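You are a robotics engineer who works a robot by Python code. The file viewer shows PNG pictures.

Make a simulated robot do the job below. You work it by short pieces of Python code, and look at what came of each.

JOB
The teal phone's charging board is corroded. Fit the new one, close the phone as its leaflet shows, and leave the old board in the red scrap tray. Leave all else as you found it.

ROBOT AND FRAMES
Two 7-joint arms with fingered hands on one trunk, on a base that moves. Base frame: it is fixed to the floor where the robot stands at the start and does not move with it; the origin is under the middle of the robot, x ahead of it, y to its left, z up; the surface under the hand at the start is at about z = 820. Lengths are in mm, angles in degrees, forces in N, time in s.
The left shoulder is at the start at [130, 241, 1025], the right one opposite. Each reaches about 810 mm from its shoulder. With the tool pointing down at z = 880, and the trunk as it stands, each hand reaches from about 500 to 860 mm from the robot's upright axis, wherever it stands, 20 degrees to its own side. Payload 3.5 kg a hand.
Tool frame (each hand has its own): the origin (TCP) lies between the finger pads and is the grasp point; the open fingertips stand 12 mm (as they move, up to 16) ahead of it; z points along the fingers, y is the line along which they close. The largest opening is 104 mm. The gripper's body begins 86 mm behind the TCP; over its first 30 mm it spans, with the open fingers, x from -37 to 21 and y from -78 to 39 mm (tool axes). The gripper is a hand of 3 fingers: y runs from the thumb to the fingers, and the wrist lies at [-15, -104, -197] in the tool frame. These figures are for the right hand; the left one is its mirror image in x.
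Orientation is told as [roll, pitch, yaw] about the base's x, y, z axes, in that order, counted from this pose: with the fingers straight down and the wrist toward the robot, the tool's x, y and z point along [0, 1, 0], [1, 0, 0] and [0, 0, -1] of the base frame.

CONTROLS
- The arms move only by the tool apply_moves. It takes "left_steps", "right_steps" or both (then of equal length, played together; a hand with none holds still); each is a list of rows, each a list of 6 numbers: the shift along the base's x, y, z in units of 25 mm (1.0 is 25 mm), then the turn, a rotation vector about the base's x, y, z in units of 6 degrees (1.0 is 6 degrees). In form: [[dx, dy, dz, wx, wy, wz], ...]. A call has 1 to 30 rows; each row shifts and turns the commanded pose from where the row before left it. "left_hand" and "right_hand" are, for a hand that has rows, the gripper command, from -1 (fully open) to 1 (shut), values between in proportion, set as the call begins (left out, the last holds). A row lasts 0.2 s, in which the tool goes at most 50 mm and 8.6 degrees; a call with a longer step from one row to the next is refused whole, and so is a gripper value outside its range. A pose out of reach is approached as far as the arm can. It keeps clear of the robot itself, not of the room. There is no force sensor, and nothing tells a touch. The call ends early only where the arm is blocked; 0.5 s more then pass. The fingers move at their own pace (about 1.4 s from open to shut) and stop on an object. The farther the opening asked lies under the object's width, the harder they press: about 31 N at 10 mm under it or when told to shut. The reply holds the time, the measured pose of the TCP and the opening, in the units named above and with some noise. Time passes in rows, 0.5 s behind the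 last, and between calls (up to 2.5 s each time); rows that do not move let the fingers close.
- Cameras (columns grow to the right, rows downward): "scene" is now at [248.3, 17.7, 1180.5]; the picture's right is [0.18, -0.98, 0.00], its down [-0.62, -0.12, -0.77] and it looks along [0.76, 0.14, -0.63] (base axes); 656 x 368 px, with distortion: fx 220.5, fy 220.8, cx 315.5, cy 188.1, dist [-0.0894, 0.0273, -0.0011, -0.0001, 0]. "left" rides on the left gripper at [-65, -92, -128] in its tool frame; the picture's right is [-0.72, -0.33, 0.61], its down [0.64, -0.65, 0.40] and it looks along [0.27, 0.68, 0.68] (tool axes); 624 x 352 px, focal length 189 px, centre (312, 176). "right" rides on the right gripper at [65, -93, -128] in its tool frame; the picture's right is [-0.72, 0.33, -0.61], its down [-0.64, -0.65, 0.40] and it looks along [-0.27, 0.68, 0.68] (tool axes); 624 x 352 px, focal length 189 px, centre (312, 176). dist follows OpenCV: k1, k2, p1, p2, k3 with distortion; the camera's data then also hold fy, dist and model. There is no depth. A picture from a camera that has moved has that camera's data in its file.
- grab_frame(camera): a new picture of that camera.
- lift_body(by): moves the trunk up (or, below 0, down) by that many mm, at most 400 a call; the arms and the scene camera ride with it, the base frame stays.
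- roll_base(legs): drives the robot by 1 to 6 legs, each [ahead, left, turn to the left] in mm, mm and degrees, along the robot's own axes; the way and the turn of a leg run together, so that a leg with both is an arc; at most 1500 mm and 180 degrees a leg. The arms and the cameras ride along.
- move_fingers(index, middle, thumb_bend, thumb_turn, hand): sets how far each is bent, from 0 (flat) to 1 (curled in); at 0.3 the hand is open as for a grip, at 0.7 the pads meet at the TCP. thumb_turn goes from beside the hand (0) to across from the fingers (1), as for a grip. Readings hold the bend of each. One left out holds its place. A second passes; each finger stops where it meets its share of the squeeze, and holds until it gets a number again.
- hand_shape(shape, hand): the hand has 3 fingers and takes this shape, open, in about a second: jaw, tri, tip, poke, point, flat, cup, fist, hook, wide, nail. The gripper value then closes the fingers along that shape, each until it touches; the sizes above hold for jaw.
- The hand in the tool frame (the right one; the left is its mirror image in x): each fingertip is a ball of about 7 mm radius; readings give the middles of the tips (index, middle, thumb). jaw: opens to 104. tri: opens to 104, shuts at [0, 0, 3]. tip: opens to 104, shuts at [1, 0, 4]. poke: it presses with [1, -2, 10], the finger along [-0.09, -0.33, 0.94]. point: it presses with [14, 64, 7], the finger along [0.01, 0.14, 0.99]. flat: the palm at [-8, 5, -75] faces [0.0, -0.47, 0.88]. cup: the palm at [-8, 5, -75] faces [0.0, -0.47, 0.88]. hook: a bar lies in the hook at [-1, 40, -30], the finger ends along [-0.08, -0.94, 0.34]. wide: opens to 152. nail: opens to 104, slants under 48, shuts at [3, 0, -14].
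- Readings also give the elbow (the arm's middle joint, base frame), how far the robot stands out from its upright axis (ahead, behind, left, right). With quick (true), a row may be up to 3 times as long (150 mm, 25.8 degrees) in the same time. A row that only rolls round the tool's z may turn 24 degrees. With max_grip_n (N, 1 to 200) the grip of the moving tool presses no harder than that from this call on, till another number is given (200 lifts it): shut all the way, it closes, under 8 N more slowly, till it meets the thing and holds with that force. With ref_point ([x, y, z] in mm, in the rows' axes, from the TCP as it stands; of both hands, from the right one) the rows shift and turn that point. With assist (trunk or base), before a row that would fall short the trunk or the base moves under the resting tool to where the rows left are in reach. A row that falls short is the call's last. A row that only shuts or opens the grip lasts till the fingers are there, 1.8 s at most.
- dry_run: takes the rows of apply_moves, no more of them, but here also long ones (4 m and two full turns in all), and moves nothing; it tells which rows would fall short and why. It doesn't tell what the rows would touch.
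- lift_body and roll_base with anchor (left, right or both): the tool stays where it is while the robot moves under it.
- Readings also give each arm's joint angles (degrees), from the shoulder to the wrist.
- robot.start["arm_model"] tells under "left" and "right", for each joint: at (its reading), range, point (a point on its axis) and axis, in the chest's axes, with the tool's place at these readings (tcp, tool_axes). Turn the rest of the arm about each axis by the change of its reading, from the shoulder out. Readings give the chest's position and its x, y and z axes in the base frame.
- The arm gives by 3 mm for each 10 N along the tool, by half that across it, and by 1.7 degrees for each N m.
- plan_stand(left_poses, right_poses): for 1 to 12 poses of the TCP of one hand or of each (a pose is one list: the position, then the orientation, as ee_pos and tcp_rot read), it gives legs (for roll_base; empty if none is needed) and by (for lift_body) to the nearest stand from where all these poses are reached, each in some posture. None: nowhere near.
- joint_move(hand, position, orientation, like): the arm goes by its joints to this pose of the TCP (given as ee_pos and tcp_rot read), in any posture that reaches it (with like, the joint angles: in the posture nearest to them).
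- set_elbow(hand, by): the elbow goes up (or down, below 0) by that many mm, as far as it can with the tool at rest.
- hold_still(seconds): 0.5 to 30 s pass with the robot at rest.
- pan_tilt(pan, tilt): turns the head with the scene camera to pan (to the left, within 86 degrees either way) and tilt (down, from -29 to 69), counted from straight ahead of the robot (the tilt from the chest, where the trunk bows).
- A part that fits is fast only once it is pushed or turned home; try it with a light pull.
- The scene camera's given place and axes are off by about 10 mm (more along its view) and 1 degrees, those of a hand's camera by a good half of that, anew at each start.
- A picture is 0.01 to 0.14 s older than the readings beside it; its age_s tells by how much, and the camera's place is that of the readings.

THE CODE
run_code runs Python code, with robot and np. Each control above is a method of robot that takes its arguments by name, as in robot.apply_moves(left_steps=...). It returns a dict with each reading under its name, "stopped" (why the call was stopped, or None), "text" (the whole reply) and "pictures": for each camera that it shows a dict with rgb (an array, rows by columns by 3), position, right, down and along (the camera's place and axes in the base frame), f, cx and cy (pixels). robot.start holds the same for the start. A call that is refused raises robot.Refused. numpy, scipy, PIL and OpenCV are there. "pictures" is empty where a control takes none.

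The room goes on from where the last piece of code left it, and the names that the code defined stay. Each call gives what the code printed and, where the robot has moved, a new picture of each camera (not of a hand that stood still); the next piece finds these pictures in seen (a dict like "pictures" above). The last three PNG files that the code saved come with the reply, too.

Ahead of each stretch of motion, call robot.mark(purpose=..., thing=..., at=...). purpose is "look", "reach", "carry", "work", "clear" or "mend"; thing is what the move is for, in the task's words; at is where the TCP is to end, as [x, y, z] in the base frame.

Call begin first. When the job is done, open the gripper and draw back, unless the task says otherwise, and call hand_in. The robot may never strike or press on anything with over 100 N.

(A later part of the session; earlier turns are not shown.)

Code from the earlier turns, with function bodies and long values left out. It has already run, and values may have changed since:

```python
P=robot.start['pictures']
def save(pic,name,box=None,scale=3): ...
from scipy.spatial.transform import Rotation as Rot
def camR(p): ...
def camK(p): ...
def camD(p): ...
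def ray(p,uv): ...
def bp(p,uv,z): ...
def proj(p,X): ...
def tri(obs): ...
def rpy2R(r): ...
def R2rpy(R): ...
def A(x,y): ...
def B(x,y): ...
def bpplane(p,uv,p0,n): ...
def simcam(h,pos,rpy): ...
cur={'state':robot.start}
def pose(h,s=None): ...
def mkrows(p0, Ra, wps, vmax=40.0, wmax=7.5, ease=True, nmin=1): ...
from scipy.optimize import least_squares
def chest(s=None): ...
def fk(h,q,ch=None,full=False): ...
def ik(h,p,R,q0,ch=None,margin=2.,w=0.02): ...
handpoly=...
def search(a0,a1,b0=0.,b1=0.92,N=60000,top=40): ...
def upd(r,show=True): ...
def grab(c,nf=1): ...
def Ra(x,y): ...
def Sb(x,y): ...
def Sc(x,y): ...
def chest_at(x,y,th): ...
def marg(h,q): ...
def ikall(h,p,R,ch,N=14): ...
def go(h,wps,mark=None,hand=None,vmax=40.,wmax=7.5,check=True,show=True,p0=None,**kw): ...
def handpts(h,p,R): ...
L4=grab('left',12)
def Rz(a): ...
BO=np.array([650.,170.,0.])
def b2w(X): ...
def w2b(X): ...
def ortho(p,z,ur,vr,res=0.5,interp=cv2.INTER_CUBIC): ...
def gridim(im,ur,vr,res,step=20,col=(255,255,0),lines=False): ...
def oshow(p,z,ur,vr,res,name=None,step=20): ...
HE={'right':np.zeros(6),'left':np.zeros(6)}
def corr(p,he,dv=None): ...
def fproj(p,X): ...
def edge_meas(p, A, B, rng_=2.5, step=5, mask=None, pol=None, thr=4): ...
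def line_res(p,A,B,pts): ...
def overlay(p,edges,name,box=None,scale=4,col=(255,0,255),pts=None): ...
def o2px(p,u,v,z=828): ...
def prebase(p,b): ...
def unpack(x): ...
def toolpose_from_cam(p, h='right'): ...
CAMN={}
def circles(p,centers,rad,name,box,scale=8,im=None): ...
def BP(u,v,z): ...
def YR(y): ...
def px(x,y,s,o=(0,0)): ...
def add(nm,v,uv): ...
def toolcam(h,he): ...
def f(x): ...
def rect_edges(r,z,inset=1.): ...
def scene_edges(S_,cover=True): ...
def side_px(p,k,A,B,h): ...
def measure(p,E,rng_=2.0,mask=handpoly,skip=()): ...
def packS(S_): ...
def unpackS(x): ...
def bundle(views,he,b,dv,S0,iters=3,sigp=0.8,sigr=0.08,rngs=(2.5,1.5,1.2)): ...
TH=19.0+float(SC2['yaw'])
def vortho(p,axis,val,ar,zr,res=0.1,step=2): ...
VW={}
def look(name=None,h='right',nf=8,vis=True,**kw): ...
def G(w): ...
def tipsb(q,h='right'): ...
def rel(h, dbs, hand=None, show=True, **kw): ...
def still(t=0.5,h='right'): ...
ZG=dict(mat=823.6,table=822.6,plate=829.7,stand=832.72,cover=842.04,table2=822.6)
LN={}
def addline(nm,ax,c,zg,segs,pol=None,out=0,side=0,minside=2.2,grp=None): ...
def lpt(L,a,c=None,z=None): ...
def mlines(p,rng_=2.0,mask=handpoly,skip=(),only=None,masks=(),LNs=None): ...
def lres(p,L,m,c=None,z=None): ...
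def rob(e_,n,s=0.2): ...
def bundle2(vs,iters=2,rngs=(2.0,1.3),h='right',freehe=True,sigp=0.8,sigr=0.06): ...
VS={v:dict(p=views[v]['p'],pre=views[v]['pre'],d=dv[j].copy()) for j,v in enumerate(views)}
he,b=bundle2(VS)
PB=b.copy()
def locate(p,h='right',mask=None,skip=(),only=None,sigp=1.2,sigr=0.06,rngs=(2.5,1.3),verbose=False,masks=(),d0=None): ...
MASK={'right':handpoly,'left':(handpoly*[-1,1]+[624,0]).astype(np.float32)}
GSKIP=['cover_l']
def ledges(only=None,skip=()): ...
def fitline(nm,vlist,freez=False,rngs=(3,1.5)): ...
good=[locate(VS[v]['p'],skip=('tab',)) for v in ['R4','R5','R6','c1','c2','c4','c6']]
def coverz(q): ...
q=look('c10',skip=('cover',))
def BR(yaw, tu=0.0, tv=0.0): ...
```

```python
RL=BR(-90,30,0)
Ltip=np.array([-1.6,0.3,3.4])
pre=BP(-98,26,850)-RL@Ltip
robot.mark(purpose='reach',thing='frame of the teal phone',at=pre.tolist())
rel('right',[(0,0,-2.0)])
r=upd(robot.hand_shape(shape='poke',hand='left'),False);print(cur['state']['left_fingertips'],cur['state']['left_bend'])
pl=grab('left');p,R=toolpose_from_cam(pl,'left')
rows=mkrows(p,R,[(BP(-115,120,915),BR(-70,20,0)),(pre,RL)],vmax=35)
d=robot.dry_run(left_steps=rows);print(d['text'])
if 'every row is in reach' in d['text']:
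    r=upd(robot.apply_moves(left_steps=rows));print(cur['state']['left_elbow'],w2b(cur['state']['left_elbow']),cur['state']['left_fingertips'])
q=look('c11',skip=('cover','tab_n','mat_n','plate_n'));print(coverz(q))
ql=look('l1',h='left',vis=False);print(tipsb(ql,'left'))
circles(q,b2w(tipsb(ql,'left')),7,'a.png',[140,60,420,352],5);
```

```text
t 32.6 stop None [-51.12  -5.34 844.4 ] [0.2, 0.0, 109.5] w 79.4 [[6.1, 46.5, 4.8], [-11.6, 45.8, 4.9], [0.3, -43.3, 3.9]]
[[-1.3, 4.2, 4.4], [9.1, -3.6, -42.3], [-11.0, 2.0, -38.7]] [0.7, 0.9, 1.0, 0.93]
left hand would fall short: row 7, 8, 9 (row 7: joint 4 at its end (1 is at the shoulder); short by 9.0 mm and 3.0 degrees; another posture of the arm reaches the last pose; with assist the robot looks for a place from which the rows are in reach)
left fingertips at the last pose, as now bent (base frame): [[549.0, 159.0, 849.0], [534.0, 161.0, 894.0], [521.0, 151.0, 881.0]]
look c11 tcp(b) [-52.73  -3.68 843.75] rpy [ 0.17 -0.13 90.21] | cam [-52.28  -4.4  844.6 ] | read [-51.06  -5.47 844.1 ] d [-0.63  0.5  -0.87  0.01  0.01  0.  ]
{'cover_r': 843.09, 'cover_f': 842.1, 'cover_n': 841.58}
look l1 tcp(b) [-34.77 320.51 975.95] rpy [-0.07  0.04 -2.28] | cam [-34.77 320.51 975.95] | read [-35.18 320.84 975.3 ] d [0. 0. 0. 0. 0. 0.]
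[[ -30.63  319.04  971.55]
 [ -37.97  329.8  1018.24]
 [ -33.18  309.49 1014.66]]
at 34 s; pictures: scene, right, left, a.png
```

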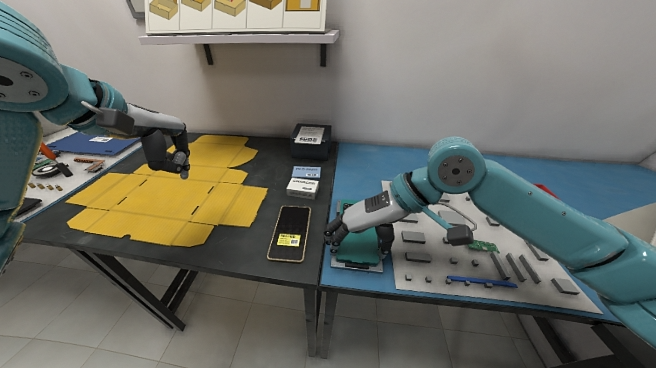

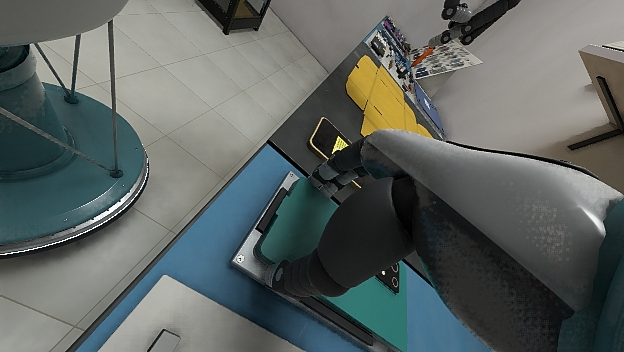

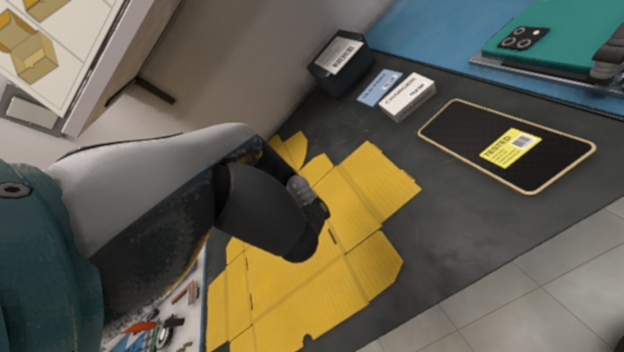

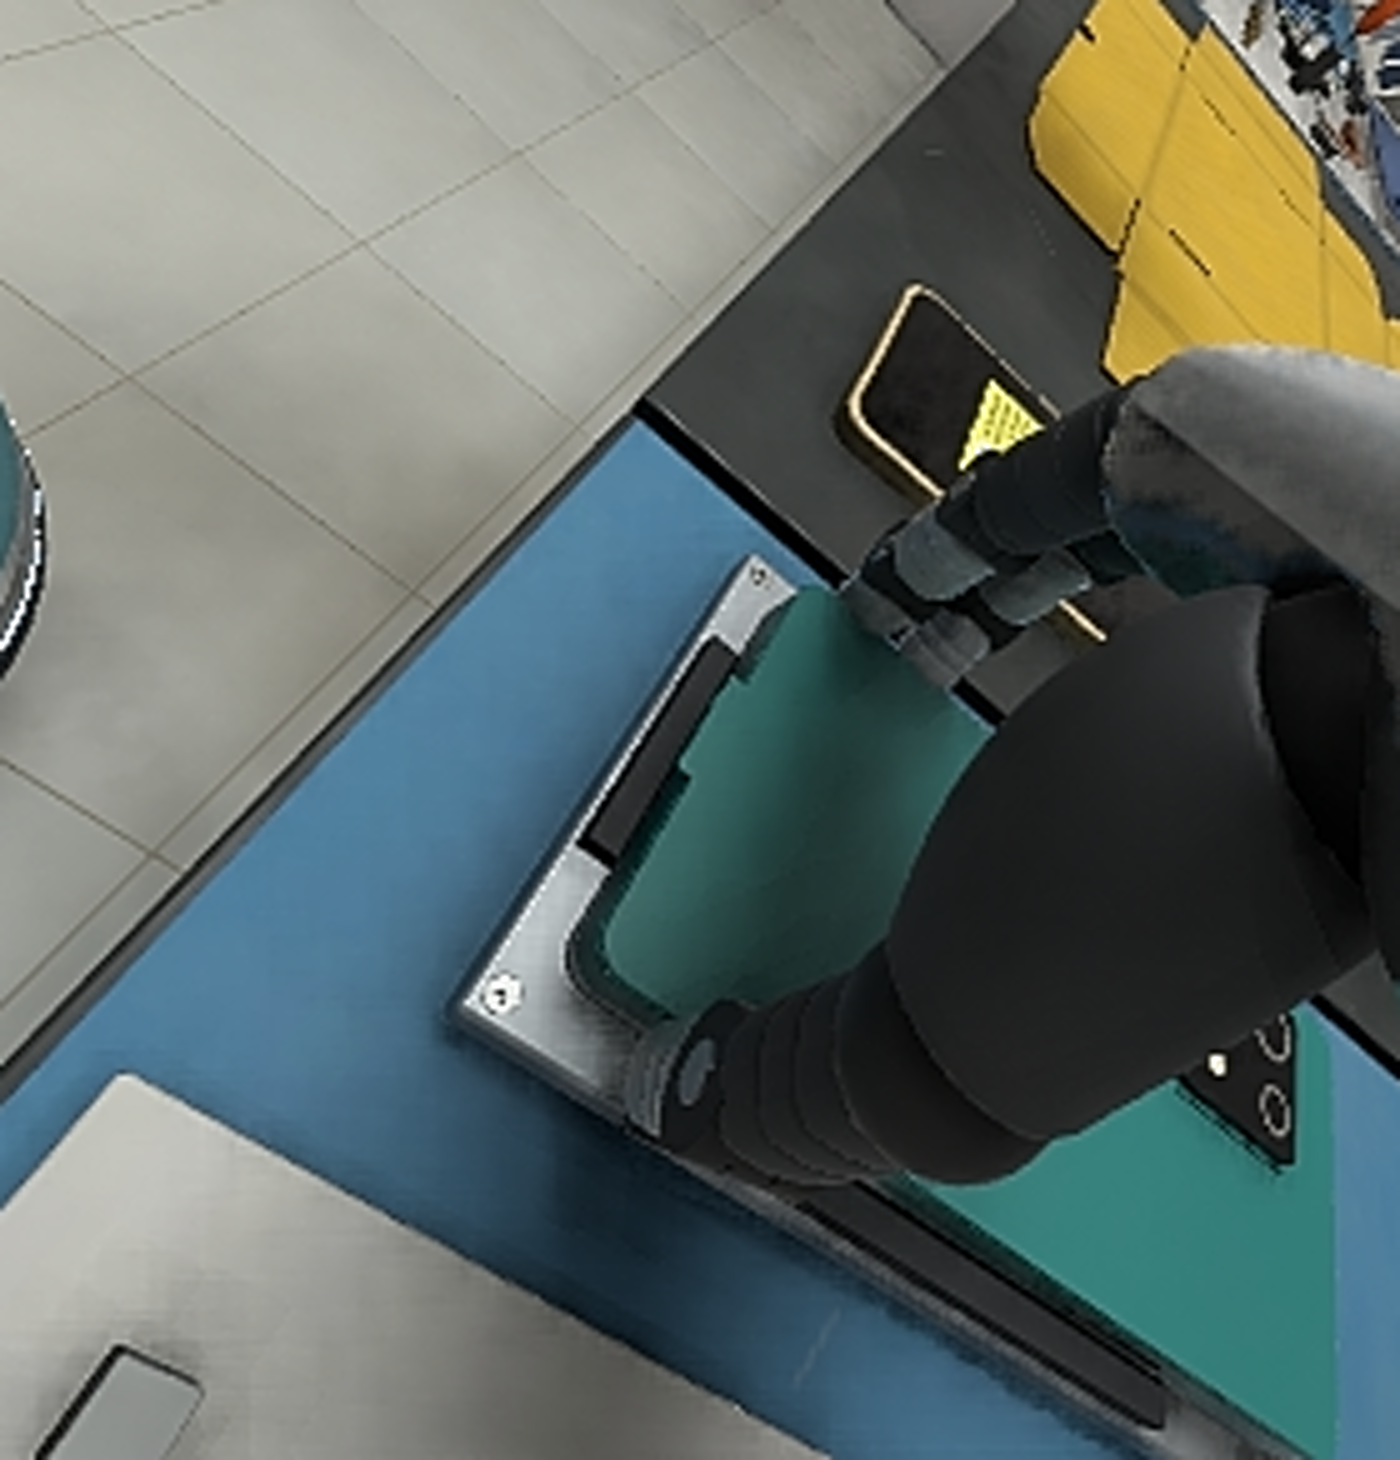

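```python
Ltip=np.array([-1.5,3.0,4.0])
pl=grab('left');p,R=toolpose_from_cam(pl,'left')
ok=None
for tu,mid in [(30,(BP(-85,130,915),BR(-85,12,0))),(27,(BP(-85,130,915),BR(-90,10,0))),(25,(BP(-80,130,915),BR(-90,10,5)))]:
    RL=BR(-90,tu,0);pre=BP(-96,26,850)-RL@Ltip
    rows=mkrows(p,R,[mid,(pre,RL)],vmax=35)
    d=robot.dry_run(left_steps=rows+[[*(Rz(TH)@[20,0,-14]/25),0,0,0]]);print(tu,d['text'])
    if 'every row is in reach' in d['text']: ok=tu;break
if ok:
    robot.mark(purpose='reach',thing='frame of the teal phone',at=pre.tolist())
    r=upd(robot.apply_moves(left_steps=rows));print(w2b(cur['state']['left_elbow']),cur['state']['left_fingertips'])
    q=look('c11',skip=('cover','tab_n','plate_n'));print(coverz(q))
    ql=look('l1',h='left',vis=False);print(tipsb(ql,'left'))
    circles(q,b2w(tipsb(ql,'left')),7,'a.png',[140,60,420,352],5);
```

```text
30 every row is in reach
left fingertips at the last pose, as now bent (base frame): [[568.0, 168.0, 835.0], [553.0, 170.0, 880.0], [541.0, 161.0, 867.0]]
t 37.9 stopped None
  left [547.3, 162.0, 853.5] [30.1, -0.2, -70.5] w 0.0 poke q [76.7, 25.9, -59.9, 137.1, 48.4, -85.2, -4.0]
  right [603.6, 148.1, 844.1] [0.2, 0.0, 109.4] w 76.1 jaw q [90.0, 29.8, -65.5, 103.6, 93.1, -74.2, -23.5]
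[-155.12  375.65  894.2 ] [[-1.8, -0.9, 3.6], [9.1, -3.3, -46.8], [-6.1, -3.1, -41.6]]
look c11 tcp(b) [-52.69  -3.62 843.62] rpy [ 0.16 -0.1  90.23] | cam [-52.23  -4.29 844.54] | read [-51.03  -5.38 844.1 ] d [-0.63  0.42 -0.96  0.02  0.01  0.01]
{'cover_r': 843.36, 'cover_f': 842.03, 'cover_n': 841.81}
look l1 tcp(b) [-98.95  26.32 856.65] rpy [ 29.92  -0.2  -89.75] | cam [-98.95  26.32 856.65] | read [-99.59  26.31 853.5 ] d [0. 0. 0. 0. 0. 0.]
[[ -98.72   27.2   852.63]
 [-114.42   29.71  901.74]
 [-125.     29.42  889.65]]
at 38 s; pictures: scene, left, a.png
```

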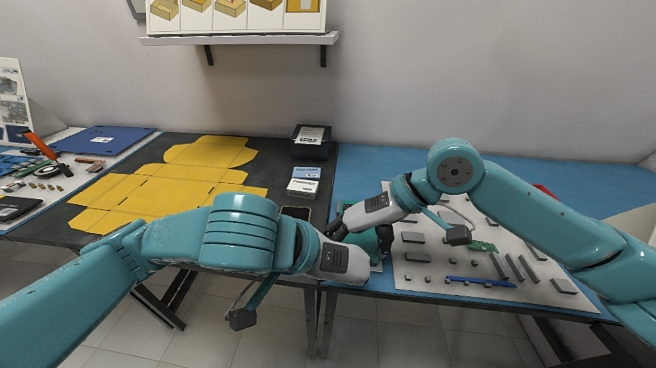

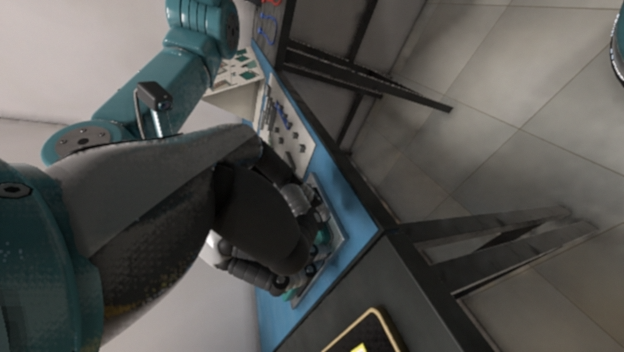

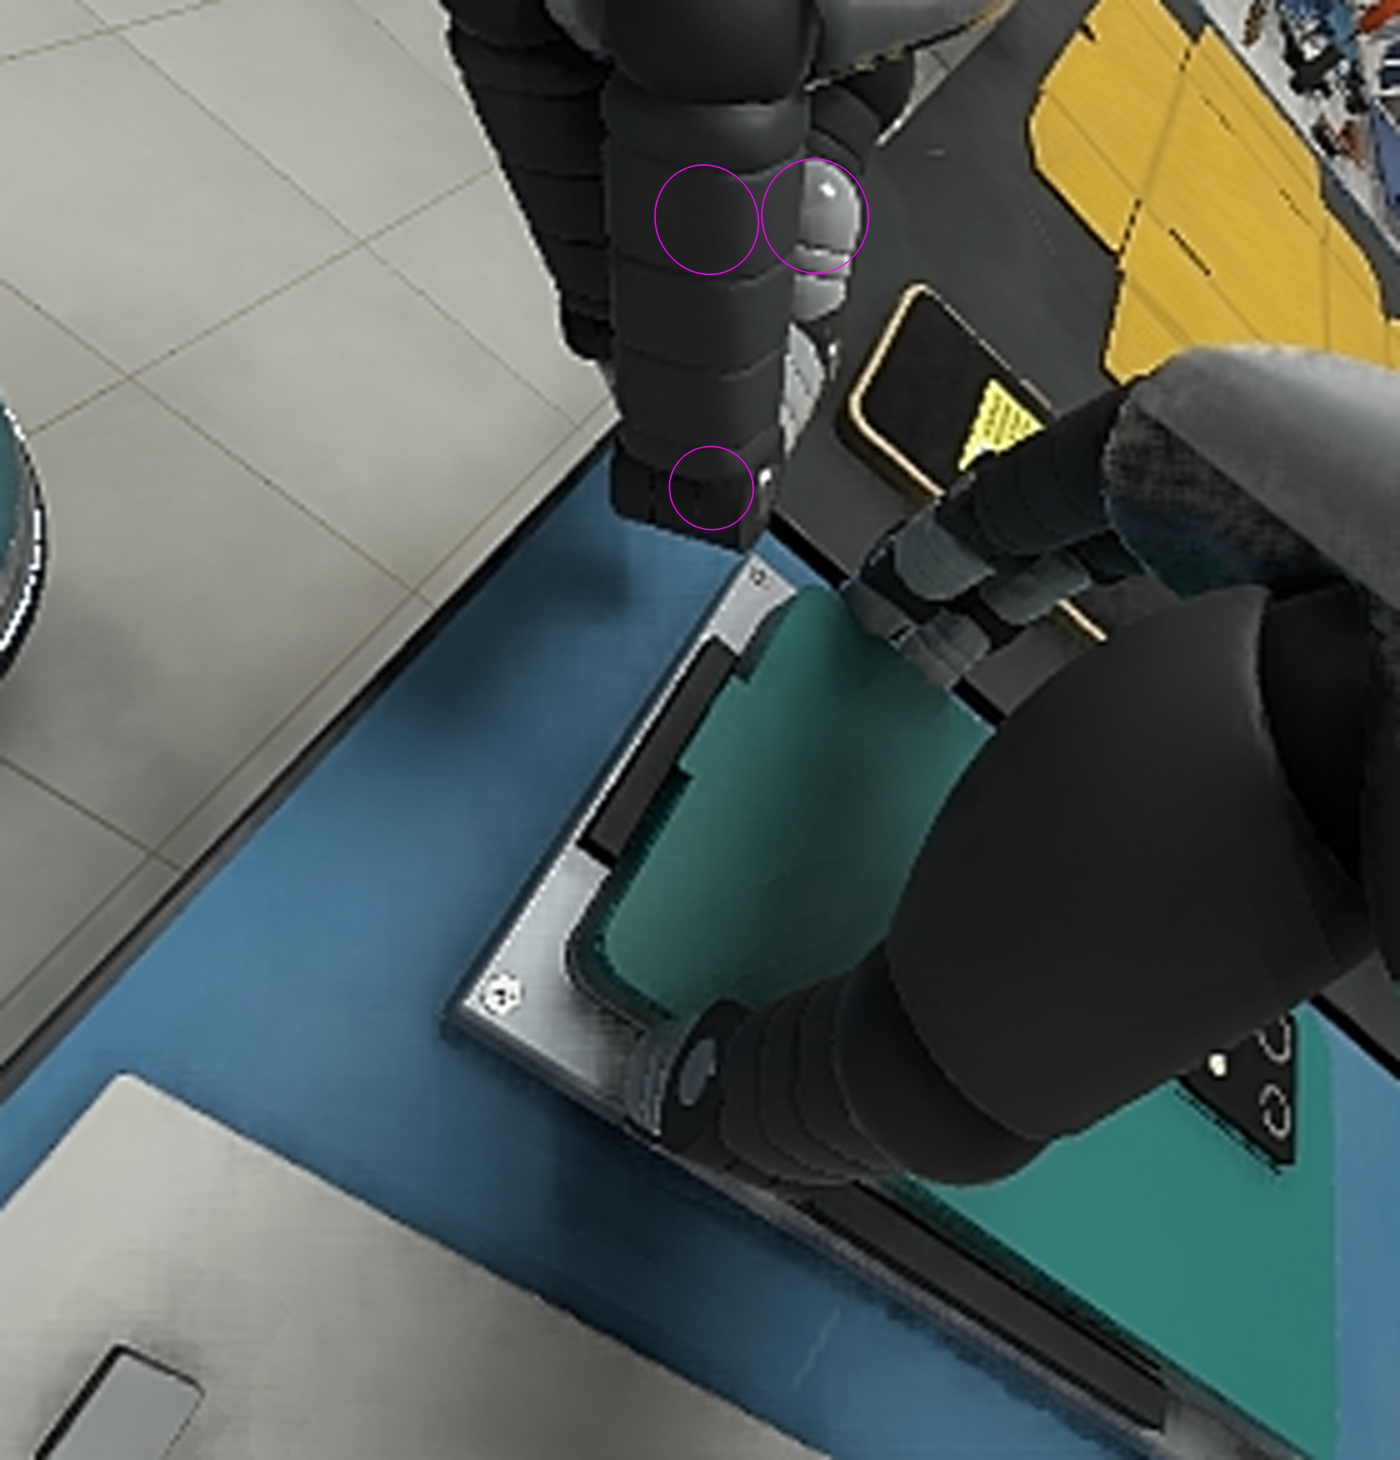

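```python
L0p=P['left'];L0p['rgb']=np.asarray(L0p['rgb'],np.float32)
overlay(prebase(L0p,PB),ledges(),'a.png',(300,0,600,200),5)
overlay(VW['l1'],ledges(),'b.png',(220,40,420,340),4)
overlay(L4,ledges(),'c.png',(340,0,624,140),5);
```

```text
at 38 s; pictures: a.png, b.png, c.png
```

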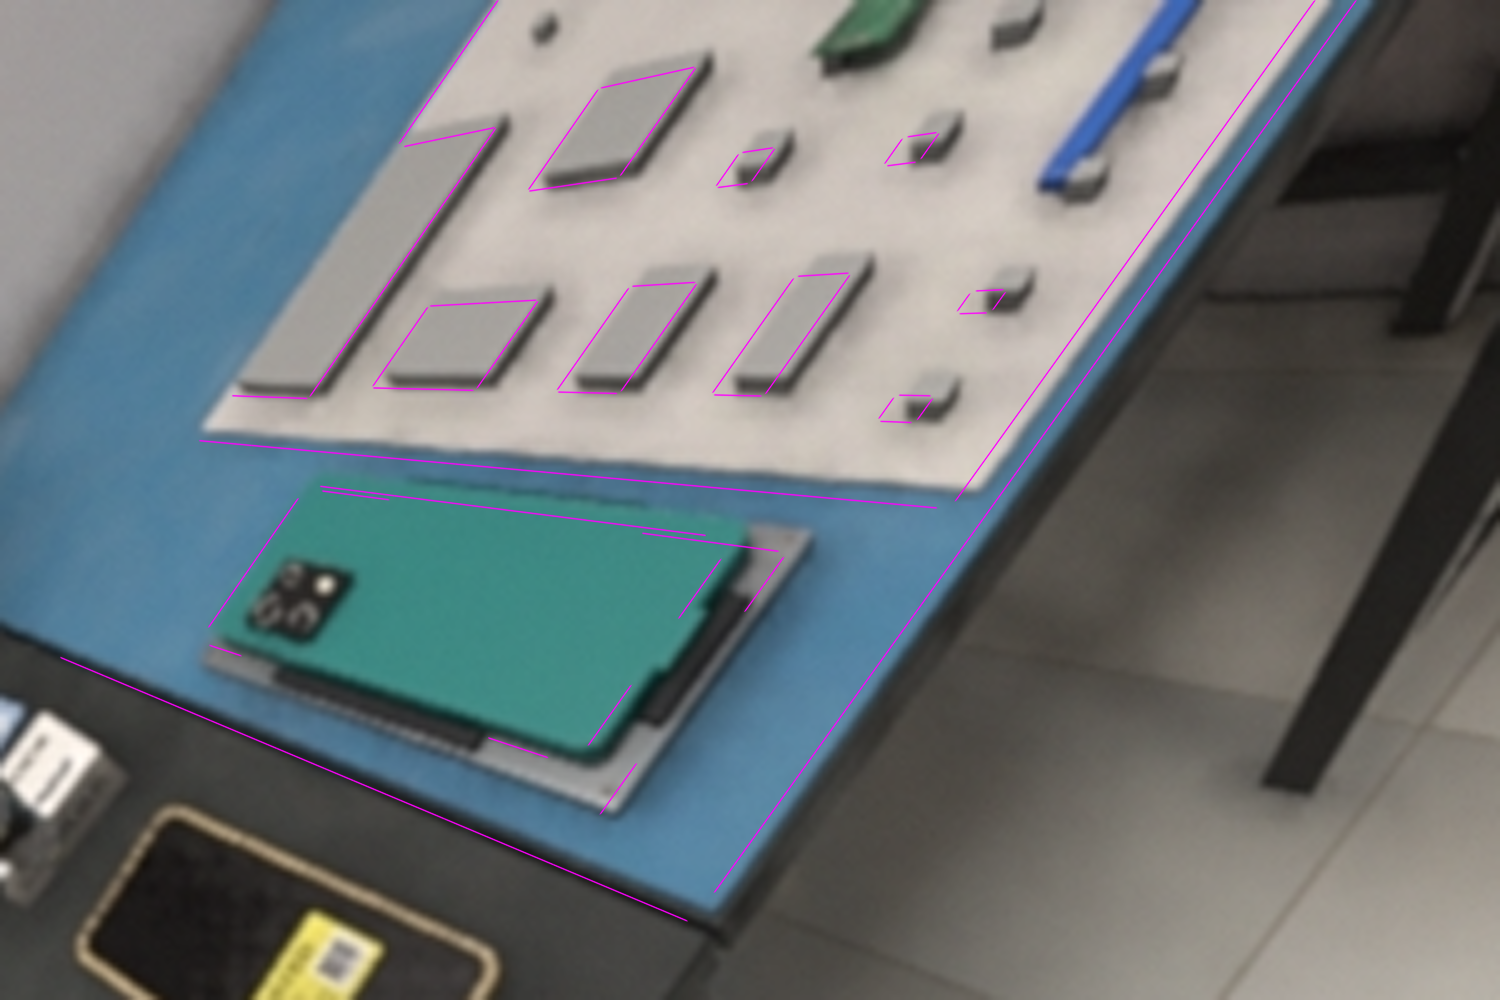

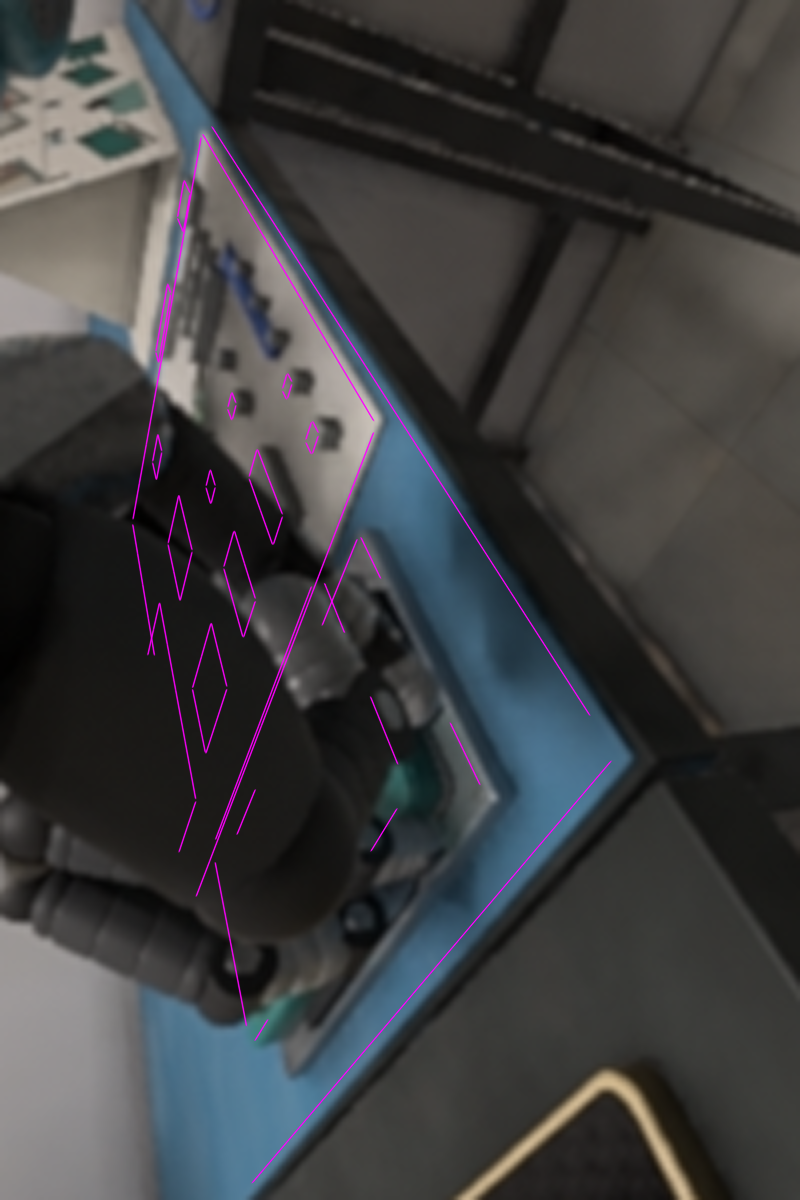

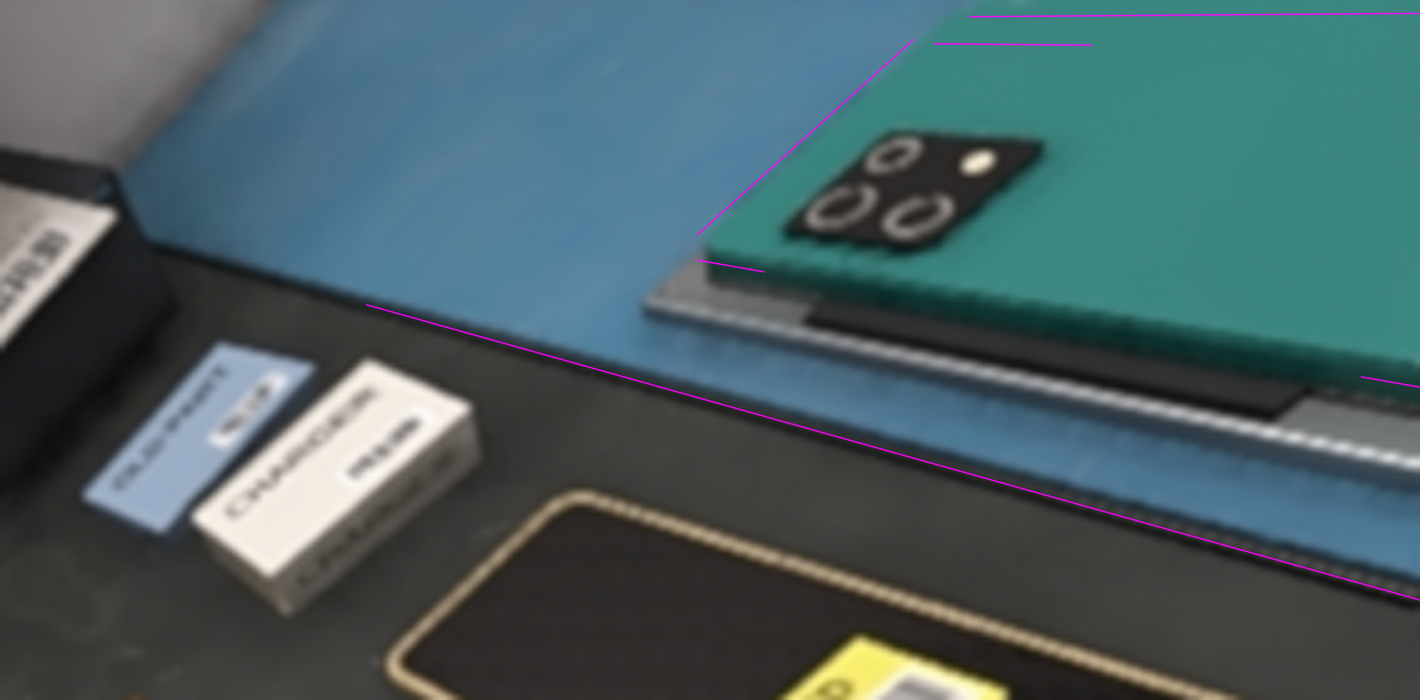

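```python
Lv={'L0':(L0p,1),'L4':(L4,0),'l1':(VW['l1']['raw'],0)}
lp=[('L0',(208.9,-74.26,823.9),px(201,430,5,(300,0))),('L0',(-108.9,-74.26,823.9),px(982,491,5,(300,0))),('L0',(106.5,-100.7,833.2),px(388,375,5,(300,0))),('L0',(54.6,-143.2,833.2),px(548,288,5,(300,0))),
('L0',(-49.1,-146.9,833.2),px(868,256,5,(300,0))),('L0',(-33.2,-100.9,833.2),px(737,377,5,(300,0))),('L0',(56.8,-252,833.2),px(708,53,5,(300,0))),('L0',(49.2,6,845),px(326,584,5,(300,0))),('L0',(-116.1,58.5,821.3),px(713,915,5,(300,0))),
('l1',(-108.9,-74.26,823.9),px(384,420,4,(220,40))),('l1',(-108.9,-411.2,823.9),px(204,128,4,(220,40))),('l1',(-116.1,58.5,821.3),px(634,757,4,(220,40))),('L4',(49.2,6,845),px(979,162,5,(340,0)))]
def lcam(x,j,k):
    p=corr(Lv[k][0],x[:6],x[6+6*j:12+6*j]);return prebase(p,PB) if Lv[k][1] else p
kk=list(Lv)
def f(x,Ms=None):
    dv=x[6:].reshape(-1,6);r=[x[:3]/[6,6,12],x[3:6]/0.8,(dv[:,:3]/0.8).ravel(),(dv[:,3:]/0.06).ravel()]
    for k,X,uv in lp: r.append((fproj(lcam(x,kk.index(k),k),b2w([X]))[0]-uv)/0.7)
    if Ms:
        for j,k in enumerate(kk):
            q=lcam(x,j,k)
            for nm,m in Ms[j].items(): r.append(rob(lres(q,LN[nm],m),len(m),0.3))
    return np.concatenate(r)
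s=least_squares(f,np.zeros(24));x=s.x;print(x[:6],np.sqrt(np.mean(s.fun**2)))
for k in kk: Lv[k][0]['rgb']=np.asarray(Lv[k][0]['rgb'],np.float32)
for it in range(2):
    Ms=[mlines(lcam(x,j,k),1.5,MASK['left'],skip=('cover_l','cover_r','plate_r'),only=(('mat_l','mat_n','tab_n','tab_l') if k=='l1' else None)) for j,k in enumerate(kk)]
    s=least_squares(lambda x:f(x,Ms),x);x=s.x
print(x[:6],np.sqrt(np.diag(np.linalg.inv(s.jac.T@s.jac)))[:6]);print(x[6:].reshape(-1,6))
HE['left']=x[:6].copy()
ql=locate(VW['l1']['raw'],'left',only=('mat_l','mat_n','tab_n','tab_l'),verbose=True);print(w2b(ql['tcp']))
circles(ql,[ql['tcp']+ql['Rt']@np.array([-1.6,1,3.8])],7,'a.png',[270,150,380,280],9,im=overlay(ql,ledges(('mat','tab','plate','cover')),None,(270,150,380,280),9));
tl=toolcam('left',HE['left']);circles(dict(tl,rgb=L4['rgb']),np.array(robot.start['left_fingertips']),7,'b.png',[260,140,400,320],5);
```

```text
[-2.61  2.41  4.79  0.15 -0.   -0.01] 0.6692168504963307
[-1.81  1.9   5.42  0.1  -0.01 -0.  ] [0.67 0.63 0.69 0.08 0.09 0.07]
[[-0.28  1.33 -0.28  0.02  0.02  0.02]
 [ 0.36 -1.27  0.22 -0.04 -0.   -0.01]
 [ 0.12 -0.29  0.06 -0.01 -0.02 -0.02]]
{'mat_l': (0.01, 2), 'mat_n': (0.03, 11), 'tab_n': (-0.1, 29), 'tab_l': (0.0, 13)} sd [0.34 0.23 0.37]
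[-98.71  25.78 856.49]
at 38 s; pictures: a.png, b.png
```

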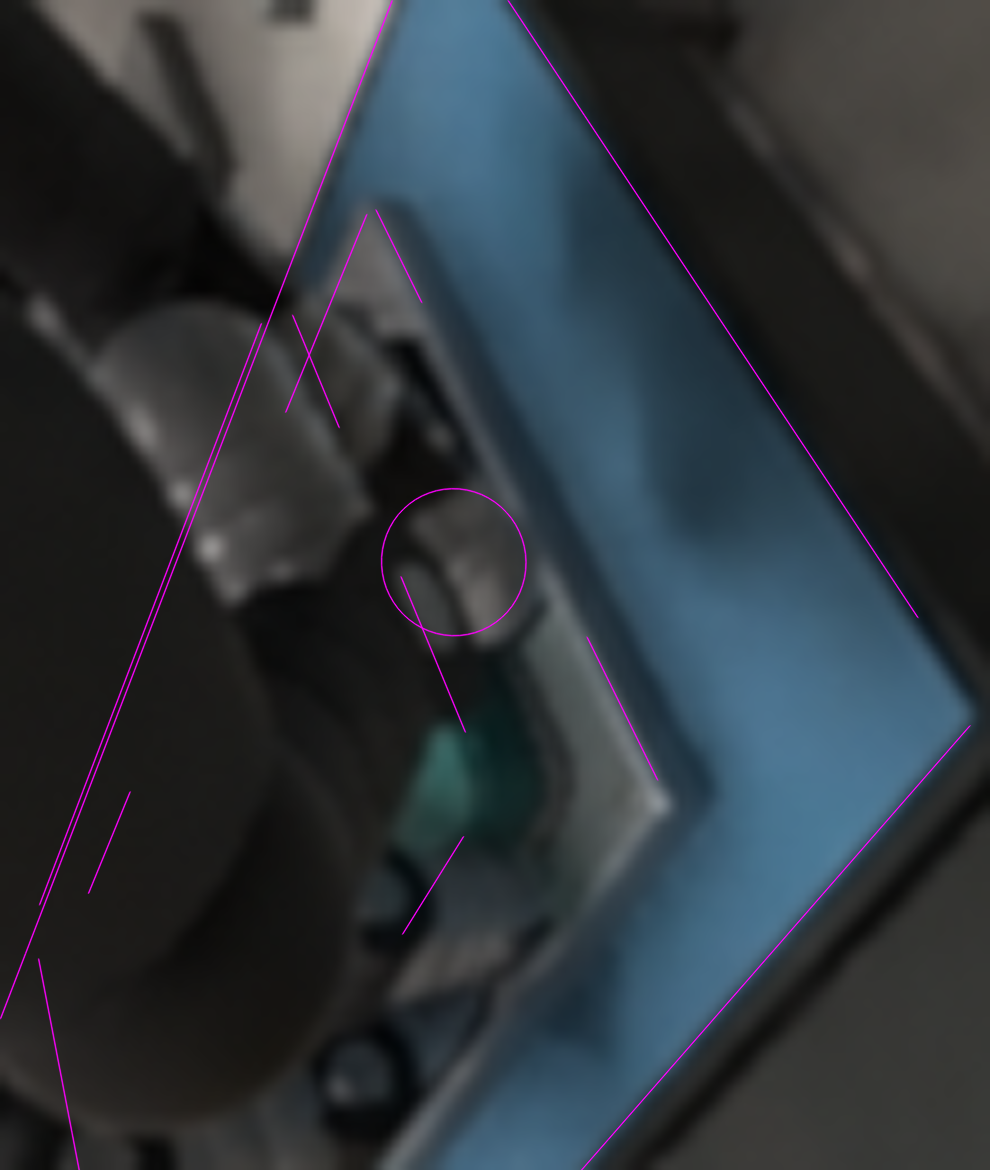

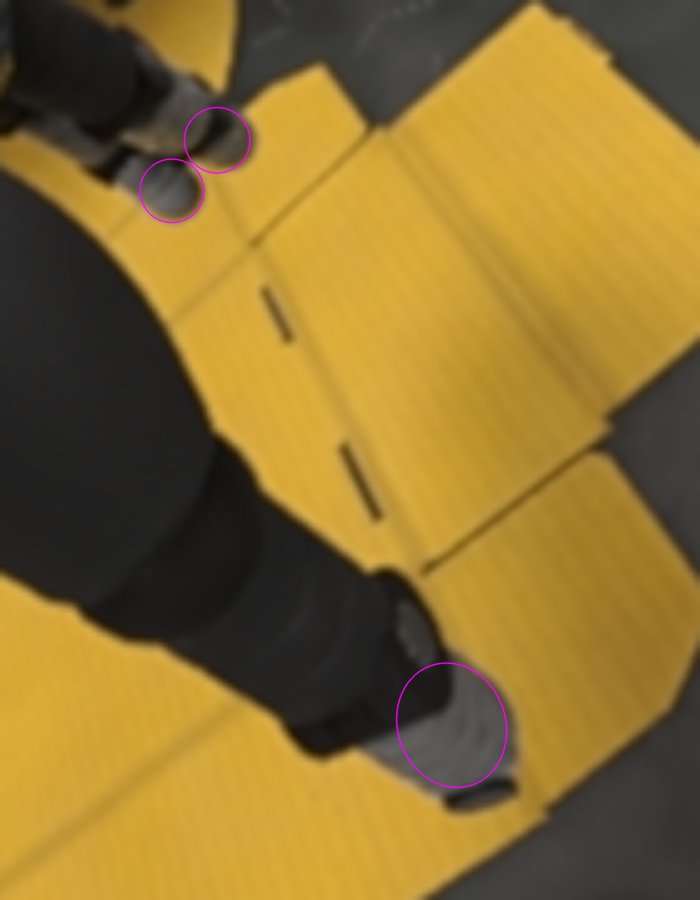

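```python
def b_rows(dbs):
    rows=[]
    for d in dbs:
        d=np.array(list(d)+[0]*(6-len(d)),float);rows.append([float(x) for x in np.concatenate([Rz(TH)@d[:3]/25,Rz(TH)@d[3:]/6])])
    return rows
def both(L,R_,**kw):
    r=upd(robot.apply_moves(left_steps=b_rows(L),right_steps=b_rows(R_),**kw),False);s=cur['state']
    print('t',s['time_s'],'stop',r['stopped'],'L',w2b(s['left_ee_pos']),'R',w2b(s['right_ee_pos']),'w',s['right_width'],s['right_fingertips']);return r
Ltip=np.array([-1.8,-1,4.5])
tipL=w2b(ql['tcp']+ql['Rt']@Ltip);print(tipL)
dL=np.array([-84.5,26,837.6])-tipL
robot.mark(purpose='reach',thing='frame of the teal phone',at=(ql['tcp']+Rz(TH)@dL).tolist())
both([dL*[.2,.4,.35],dL*[.3,.4,.35],dL*[.3,.2,.2],dL*[.2,0,.1]],[(0,0,0),(0,0,0),(0,-0.4,1.2),(0,-0.3,1.2)],right_hand=G(90))
q=look('c12',skip=('cover','tab_n','plate_n'));print(coverz(q))
ql=look('l2',h='left',only=('mat_l','mat_n','tab_n','tab_l'));print(w2b(ql['tcp']+ql['Rt']@Ltip))
circles(ql,[ql['tcp']+ql['Rt']@Ltip],7,'a.png',[270,150,380,280],9,im=overlay(ql,ledges(('mat','tab','plate','cover')),None,(270,150,380,280),9));
circles(q,[ql['tcp']+ql['Rt']@Ltip],7,'b.png',[220,100,380,300],6);
```

```text
[-98.03  26.77 851.69]
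t 39.2 stop None L [-84.83  27.93 839.4 ] R [-51.34  -7.49 846.2 ] w 91.4 [[6.0, 51.9, 4.1], [-11.3, 51.8, 3.8], [-0.1, -52.7, 2.5]]
look c12 tcp(b) [-52.33  -5.38 845.71] rpy [ 0.1  -0.08 90.25] | cam [-52.38  -5.59 844.68] | read [-51.34  -7.49 846.2 ] d [-0.01  0.16  1.    0.02 -0.01  0.02]
{'cover_r': 842.0, 'cover_f': 842.1, 'cover_n': 841.1}
look l2 tcp(b) [-83.84  26.31 842.72] rpy [ 29.84  -0.22 -89.84] | cam [-84.21  27.68 839.87] | read [-84.83  27.93 839.4 ] d [ 0.74 -1.15  2.71 -0.05 -0.04  0.02]
[-83.16  27.29 837.92]
at 39 s; pictures: scene, right, left, a.png, b.png
```

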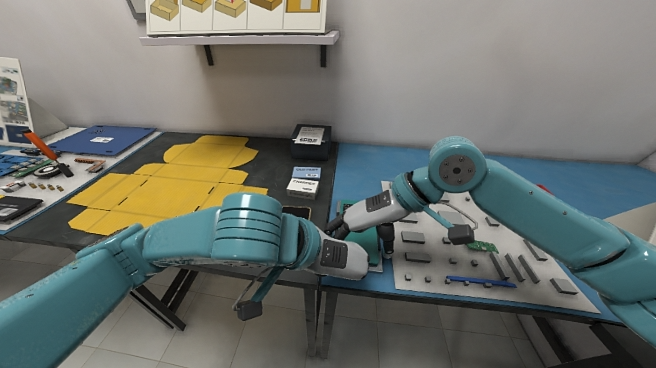

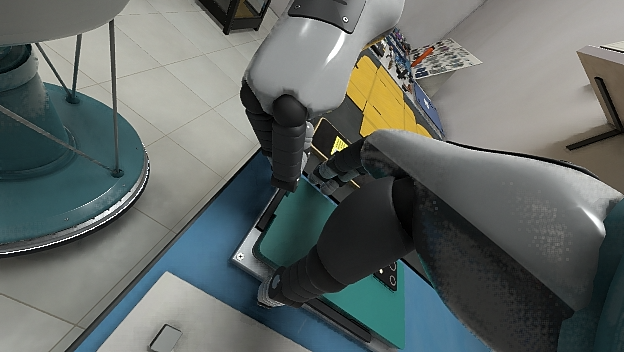

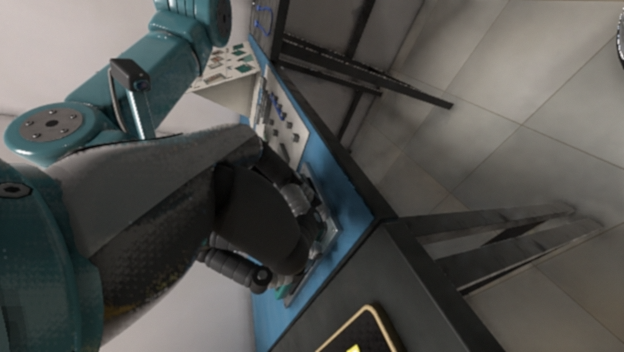

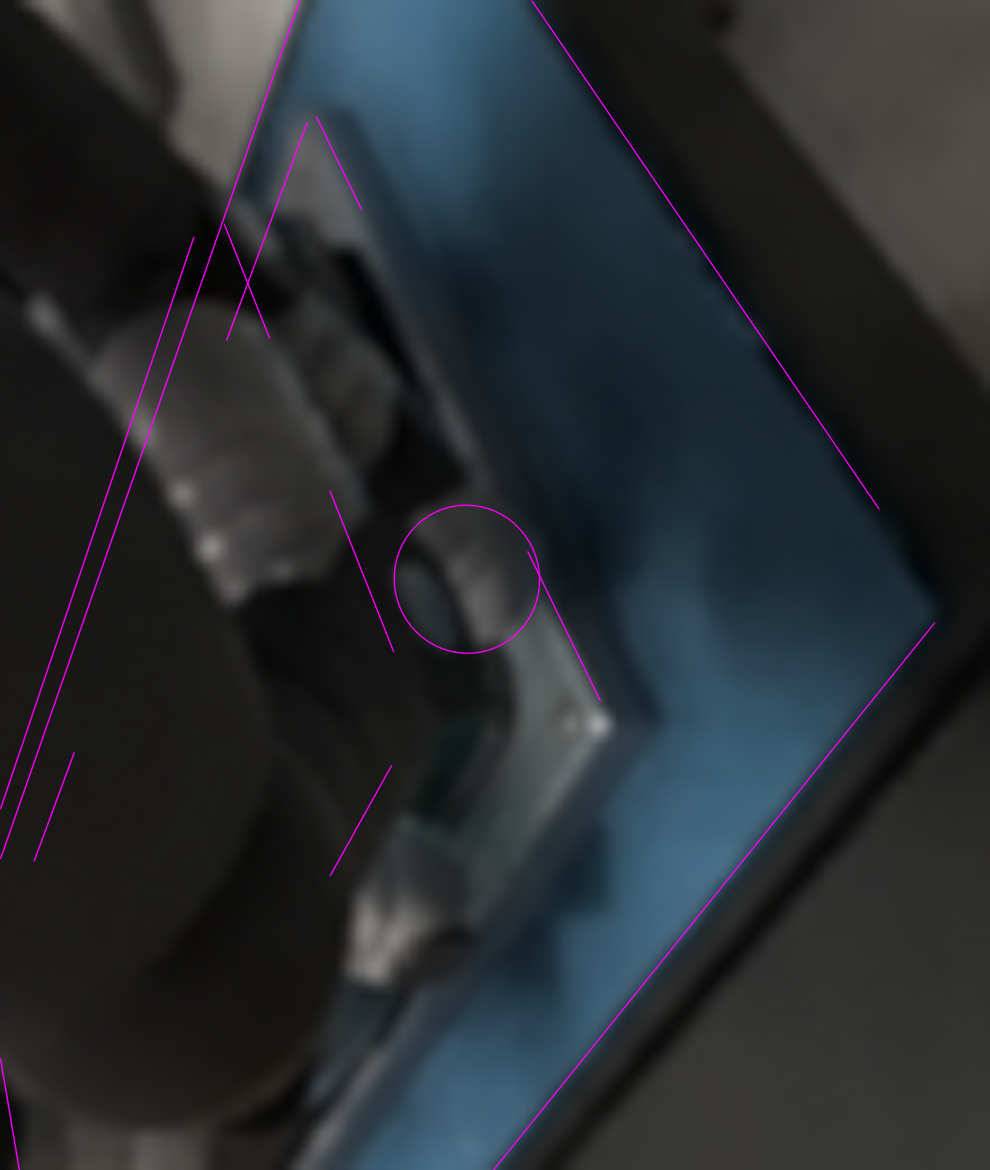

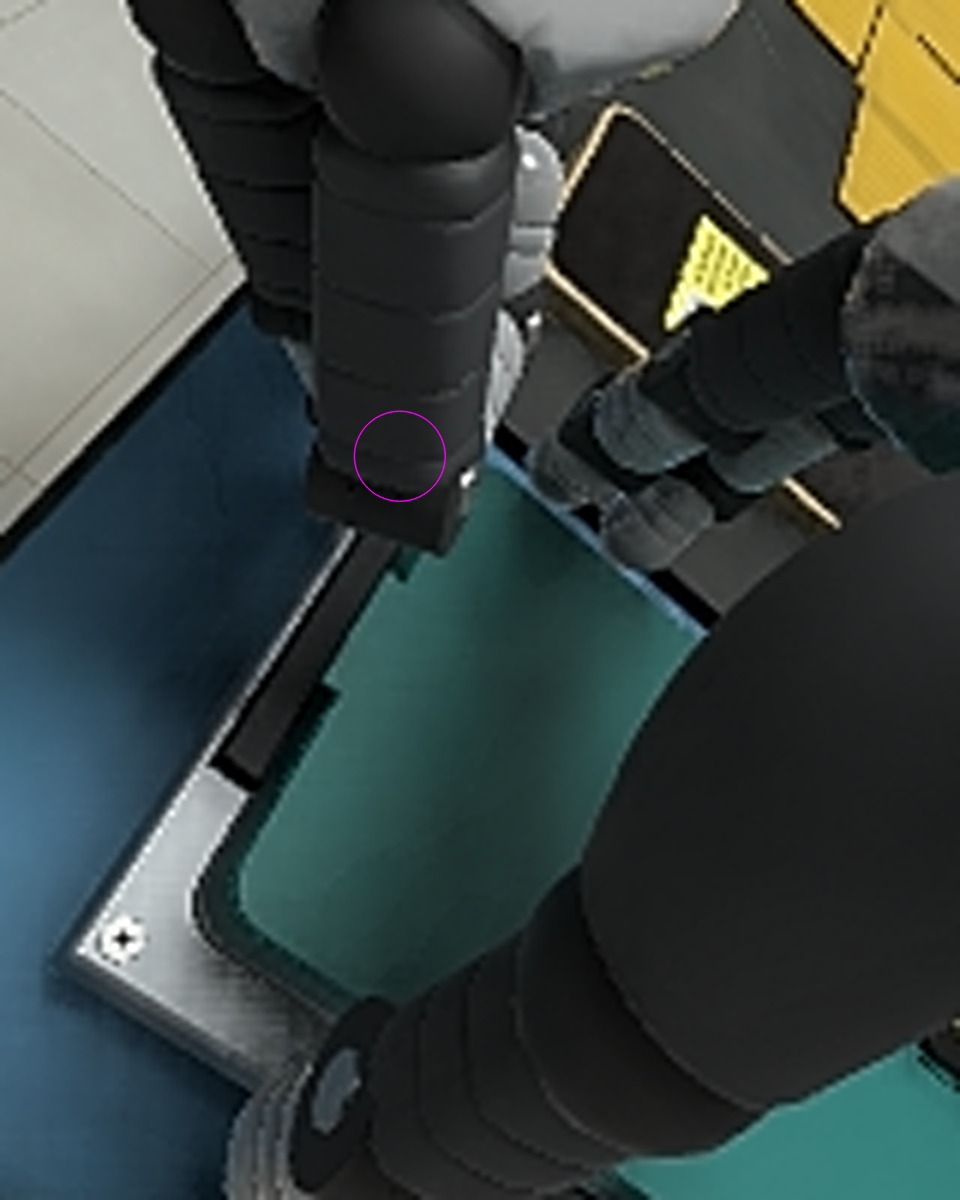

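```python
robot.mark(purpose='work',thing='frame of the teal phone',at=(ql['tcp']+Rz(TH)@[4,-1,0]).tolist())
rel('left',[(3,-1,0),(2.5,-0.3,-0.3),(2,0,-0.3),(1.3,0,-0.2)])
ql=look('l3',h='left',only=('mat_l','mat_n','tab_n','tab_l'));print(w2b(ql['tcp']+ql['Rt']@Ltip))
robot.mark(purpose='reach',thing='back cover of the teal phone',at=q['tcp'].tolist())
rel('right',[(0,0,0)],hand=G(60),max_grip_n=11)
q=look('c13',skip=('cover','tab_n','plate_n'));print(coverz(q),tipsb(q))
circles(ql,[ql['tcp']+ql['Rt']@Ltip],7,'a.png',[270,150,380,280],9,im=overlay(ql,ledges(('mat','tab','plate','cover')),None,(270,150,380,280),9));
overlay(q,ledges(('mat','plate','cover')),'b.png',(200,120,420,352),6);
```

```text
t 40.5 stop None [-78.36  25.25 839.9 ] [29.9, -0.5, -70.7] w 0.0 [[-2.1, -1.5, 2.4], [9.1, -3.3, -46.8], [-6.1, -3.1, -41.6]]
look l3 tcp(b) [-79.2   24.87 842.12] rpy [ 29.77  -0.42 -90.07] | cam [-78.89  26.77 840.91] | read [-78.36  25.25 839.9 ] d [ 0.28 -1.89  1.12 -0.04 -0.03  0.02]
[-78.53  25.83 837.32]
t 41.8 stop None [-51.58  -6.35 847.3 ] [0.1, 0.0, 109.4] w 79.8 [[6.1, 47.1, 5.1], [-10.7, 47.2, 3.5], [0.2, -43.1, 4.1]]
look c13 tcp(b) [-52.1   -5.08 847.28] rpy [ 0.2  -0.05 90.29] | cam [-52.33  -6.8  848.41] | read [-51.58  -6.35 847.3 ] d [-0.33  1.65 -1.16  0.02 -0.01  0.03]
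{'cover_r': 841.48, 'cover_f': 843.13, 'cover_n': 847.13} [[-58.46  42.   842.24]
 [-41.65  42.18 843.78]
 [-52.1  -48.17 843.14]]
at 42 s; pictures: scene, right, left, a.png, b.png
```

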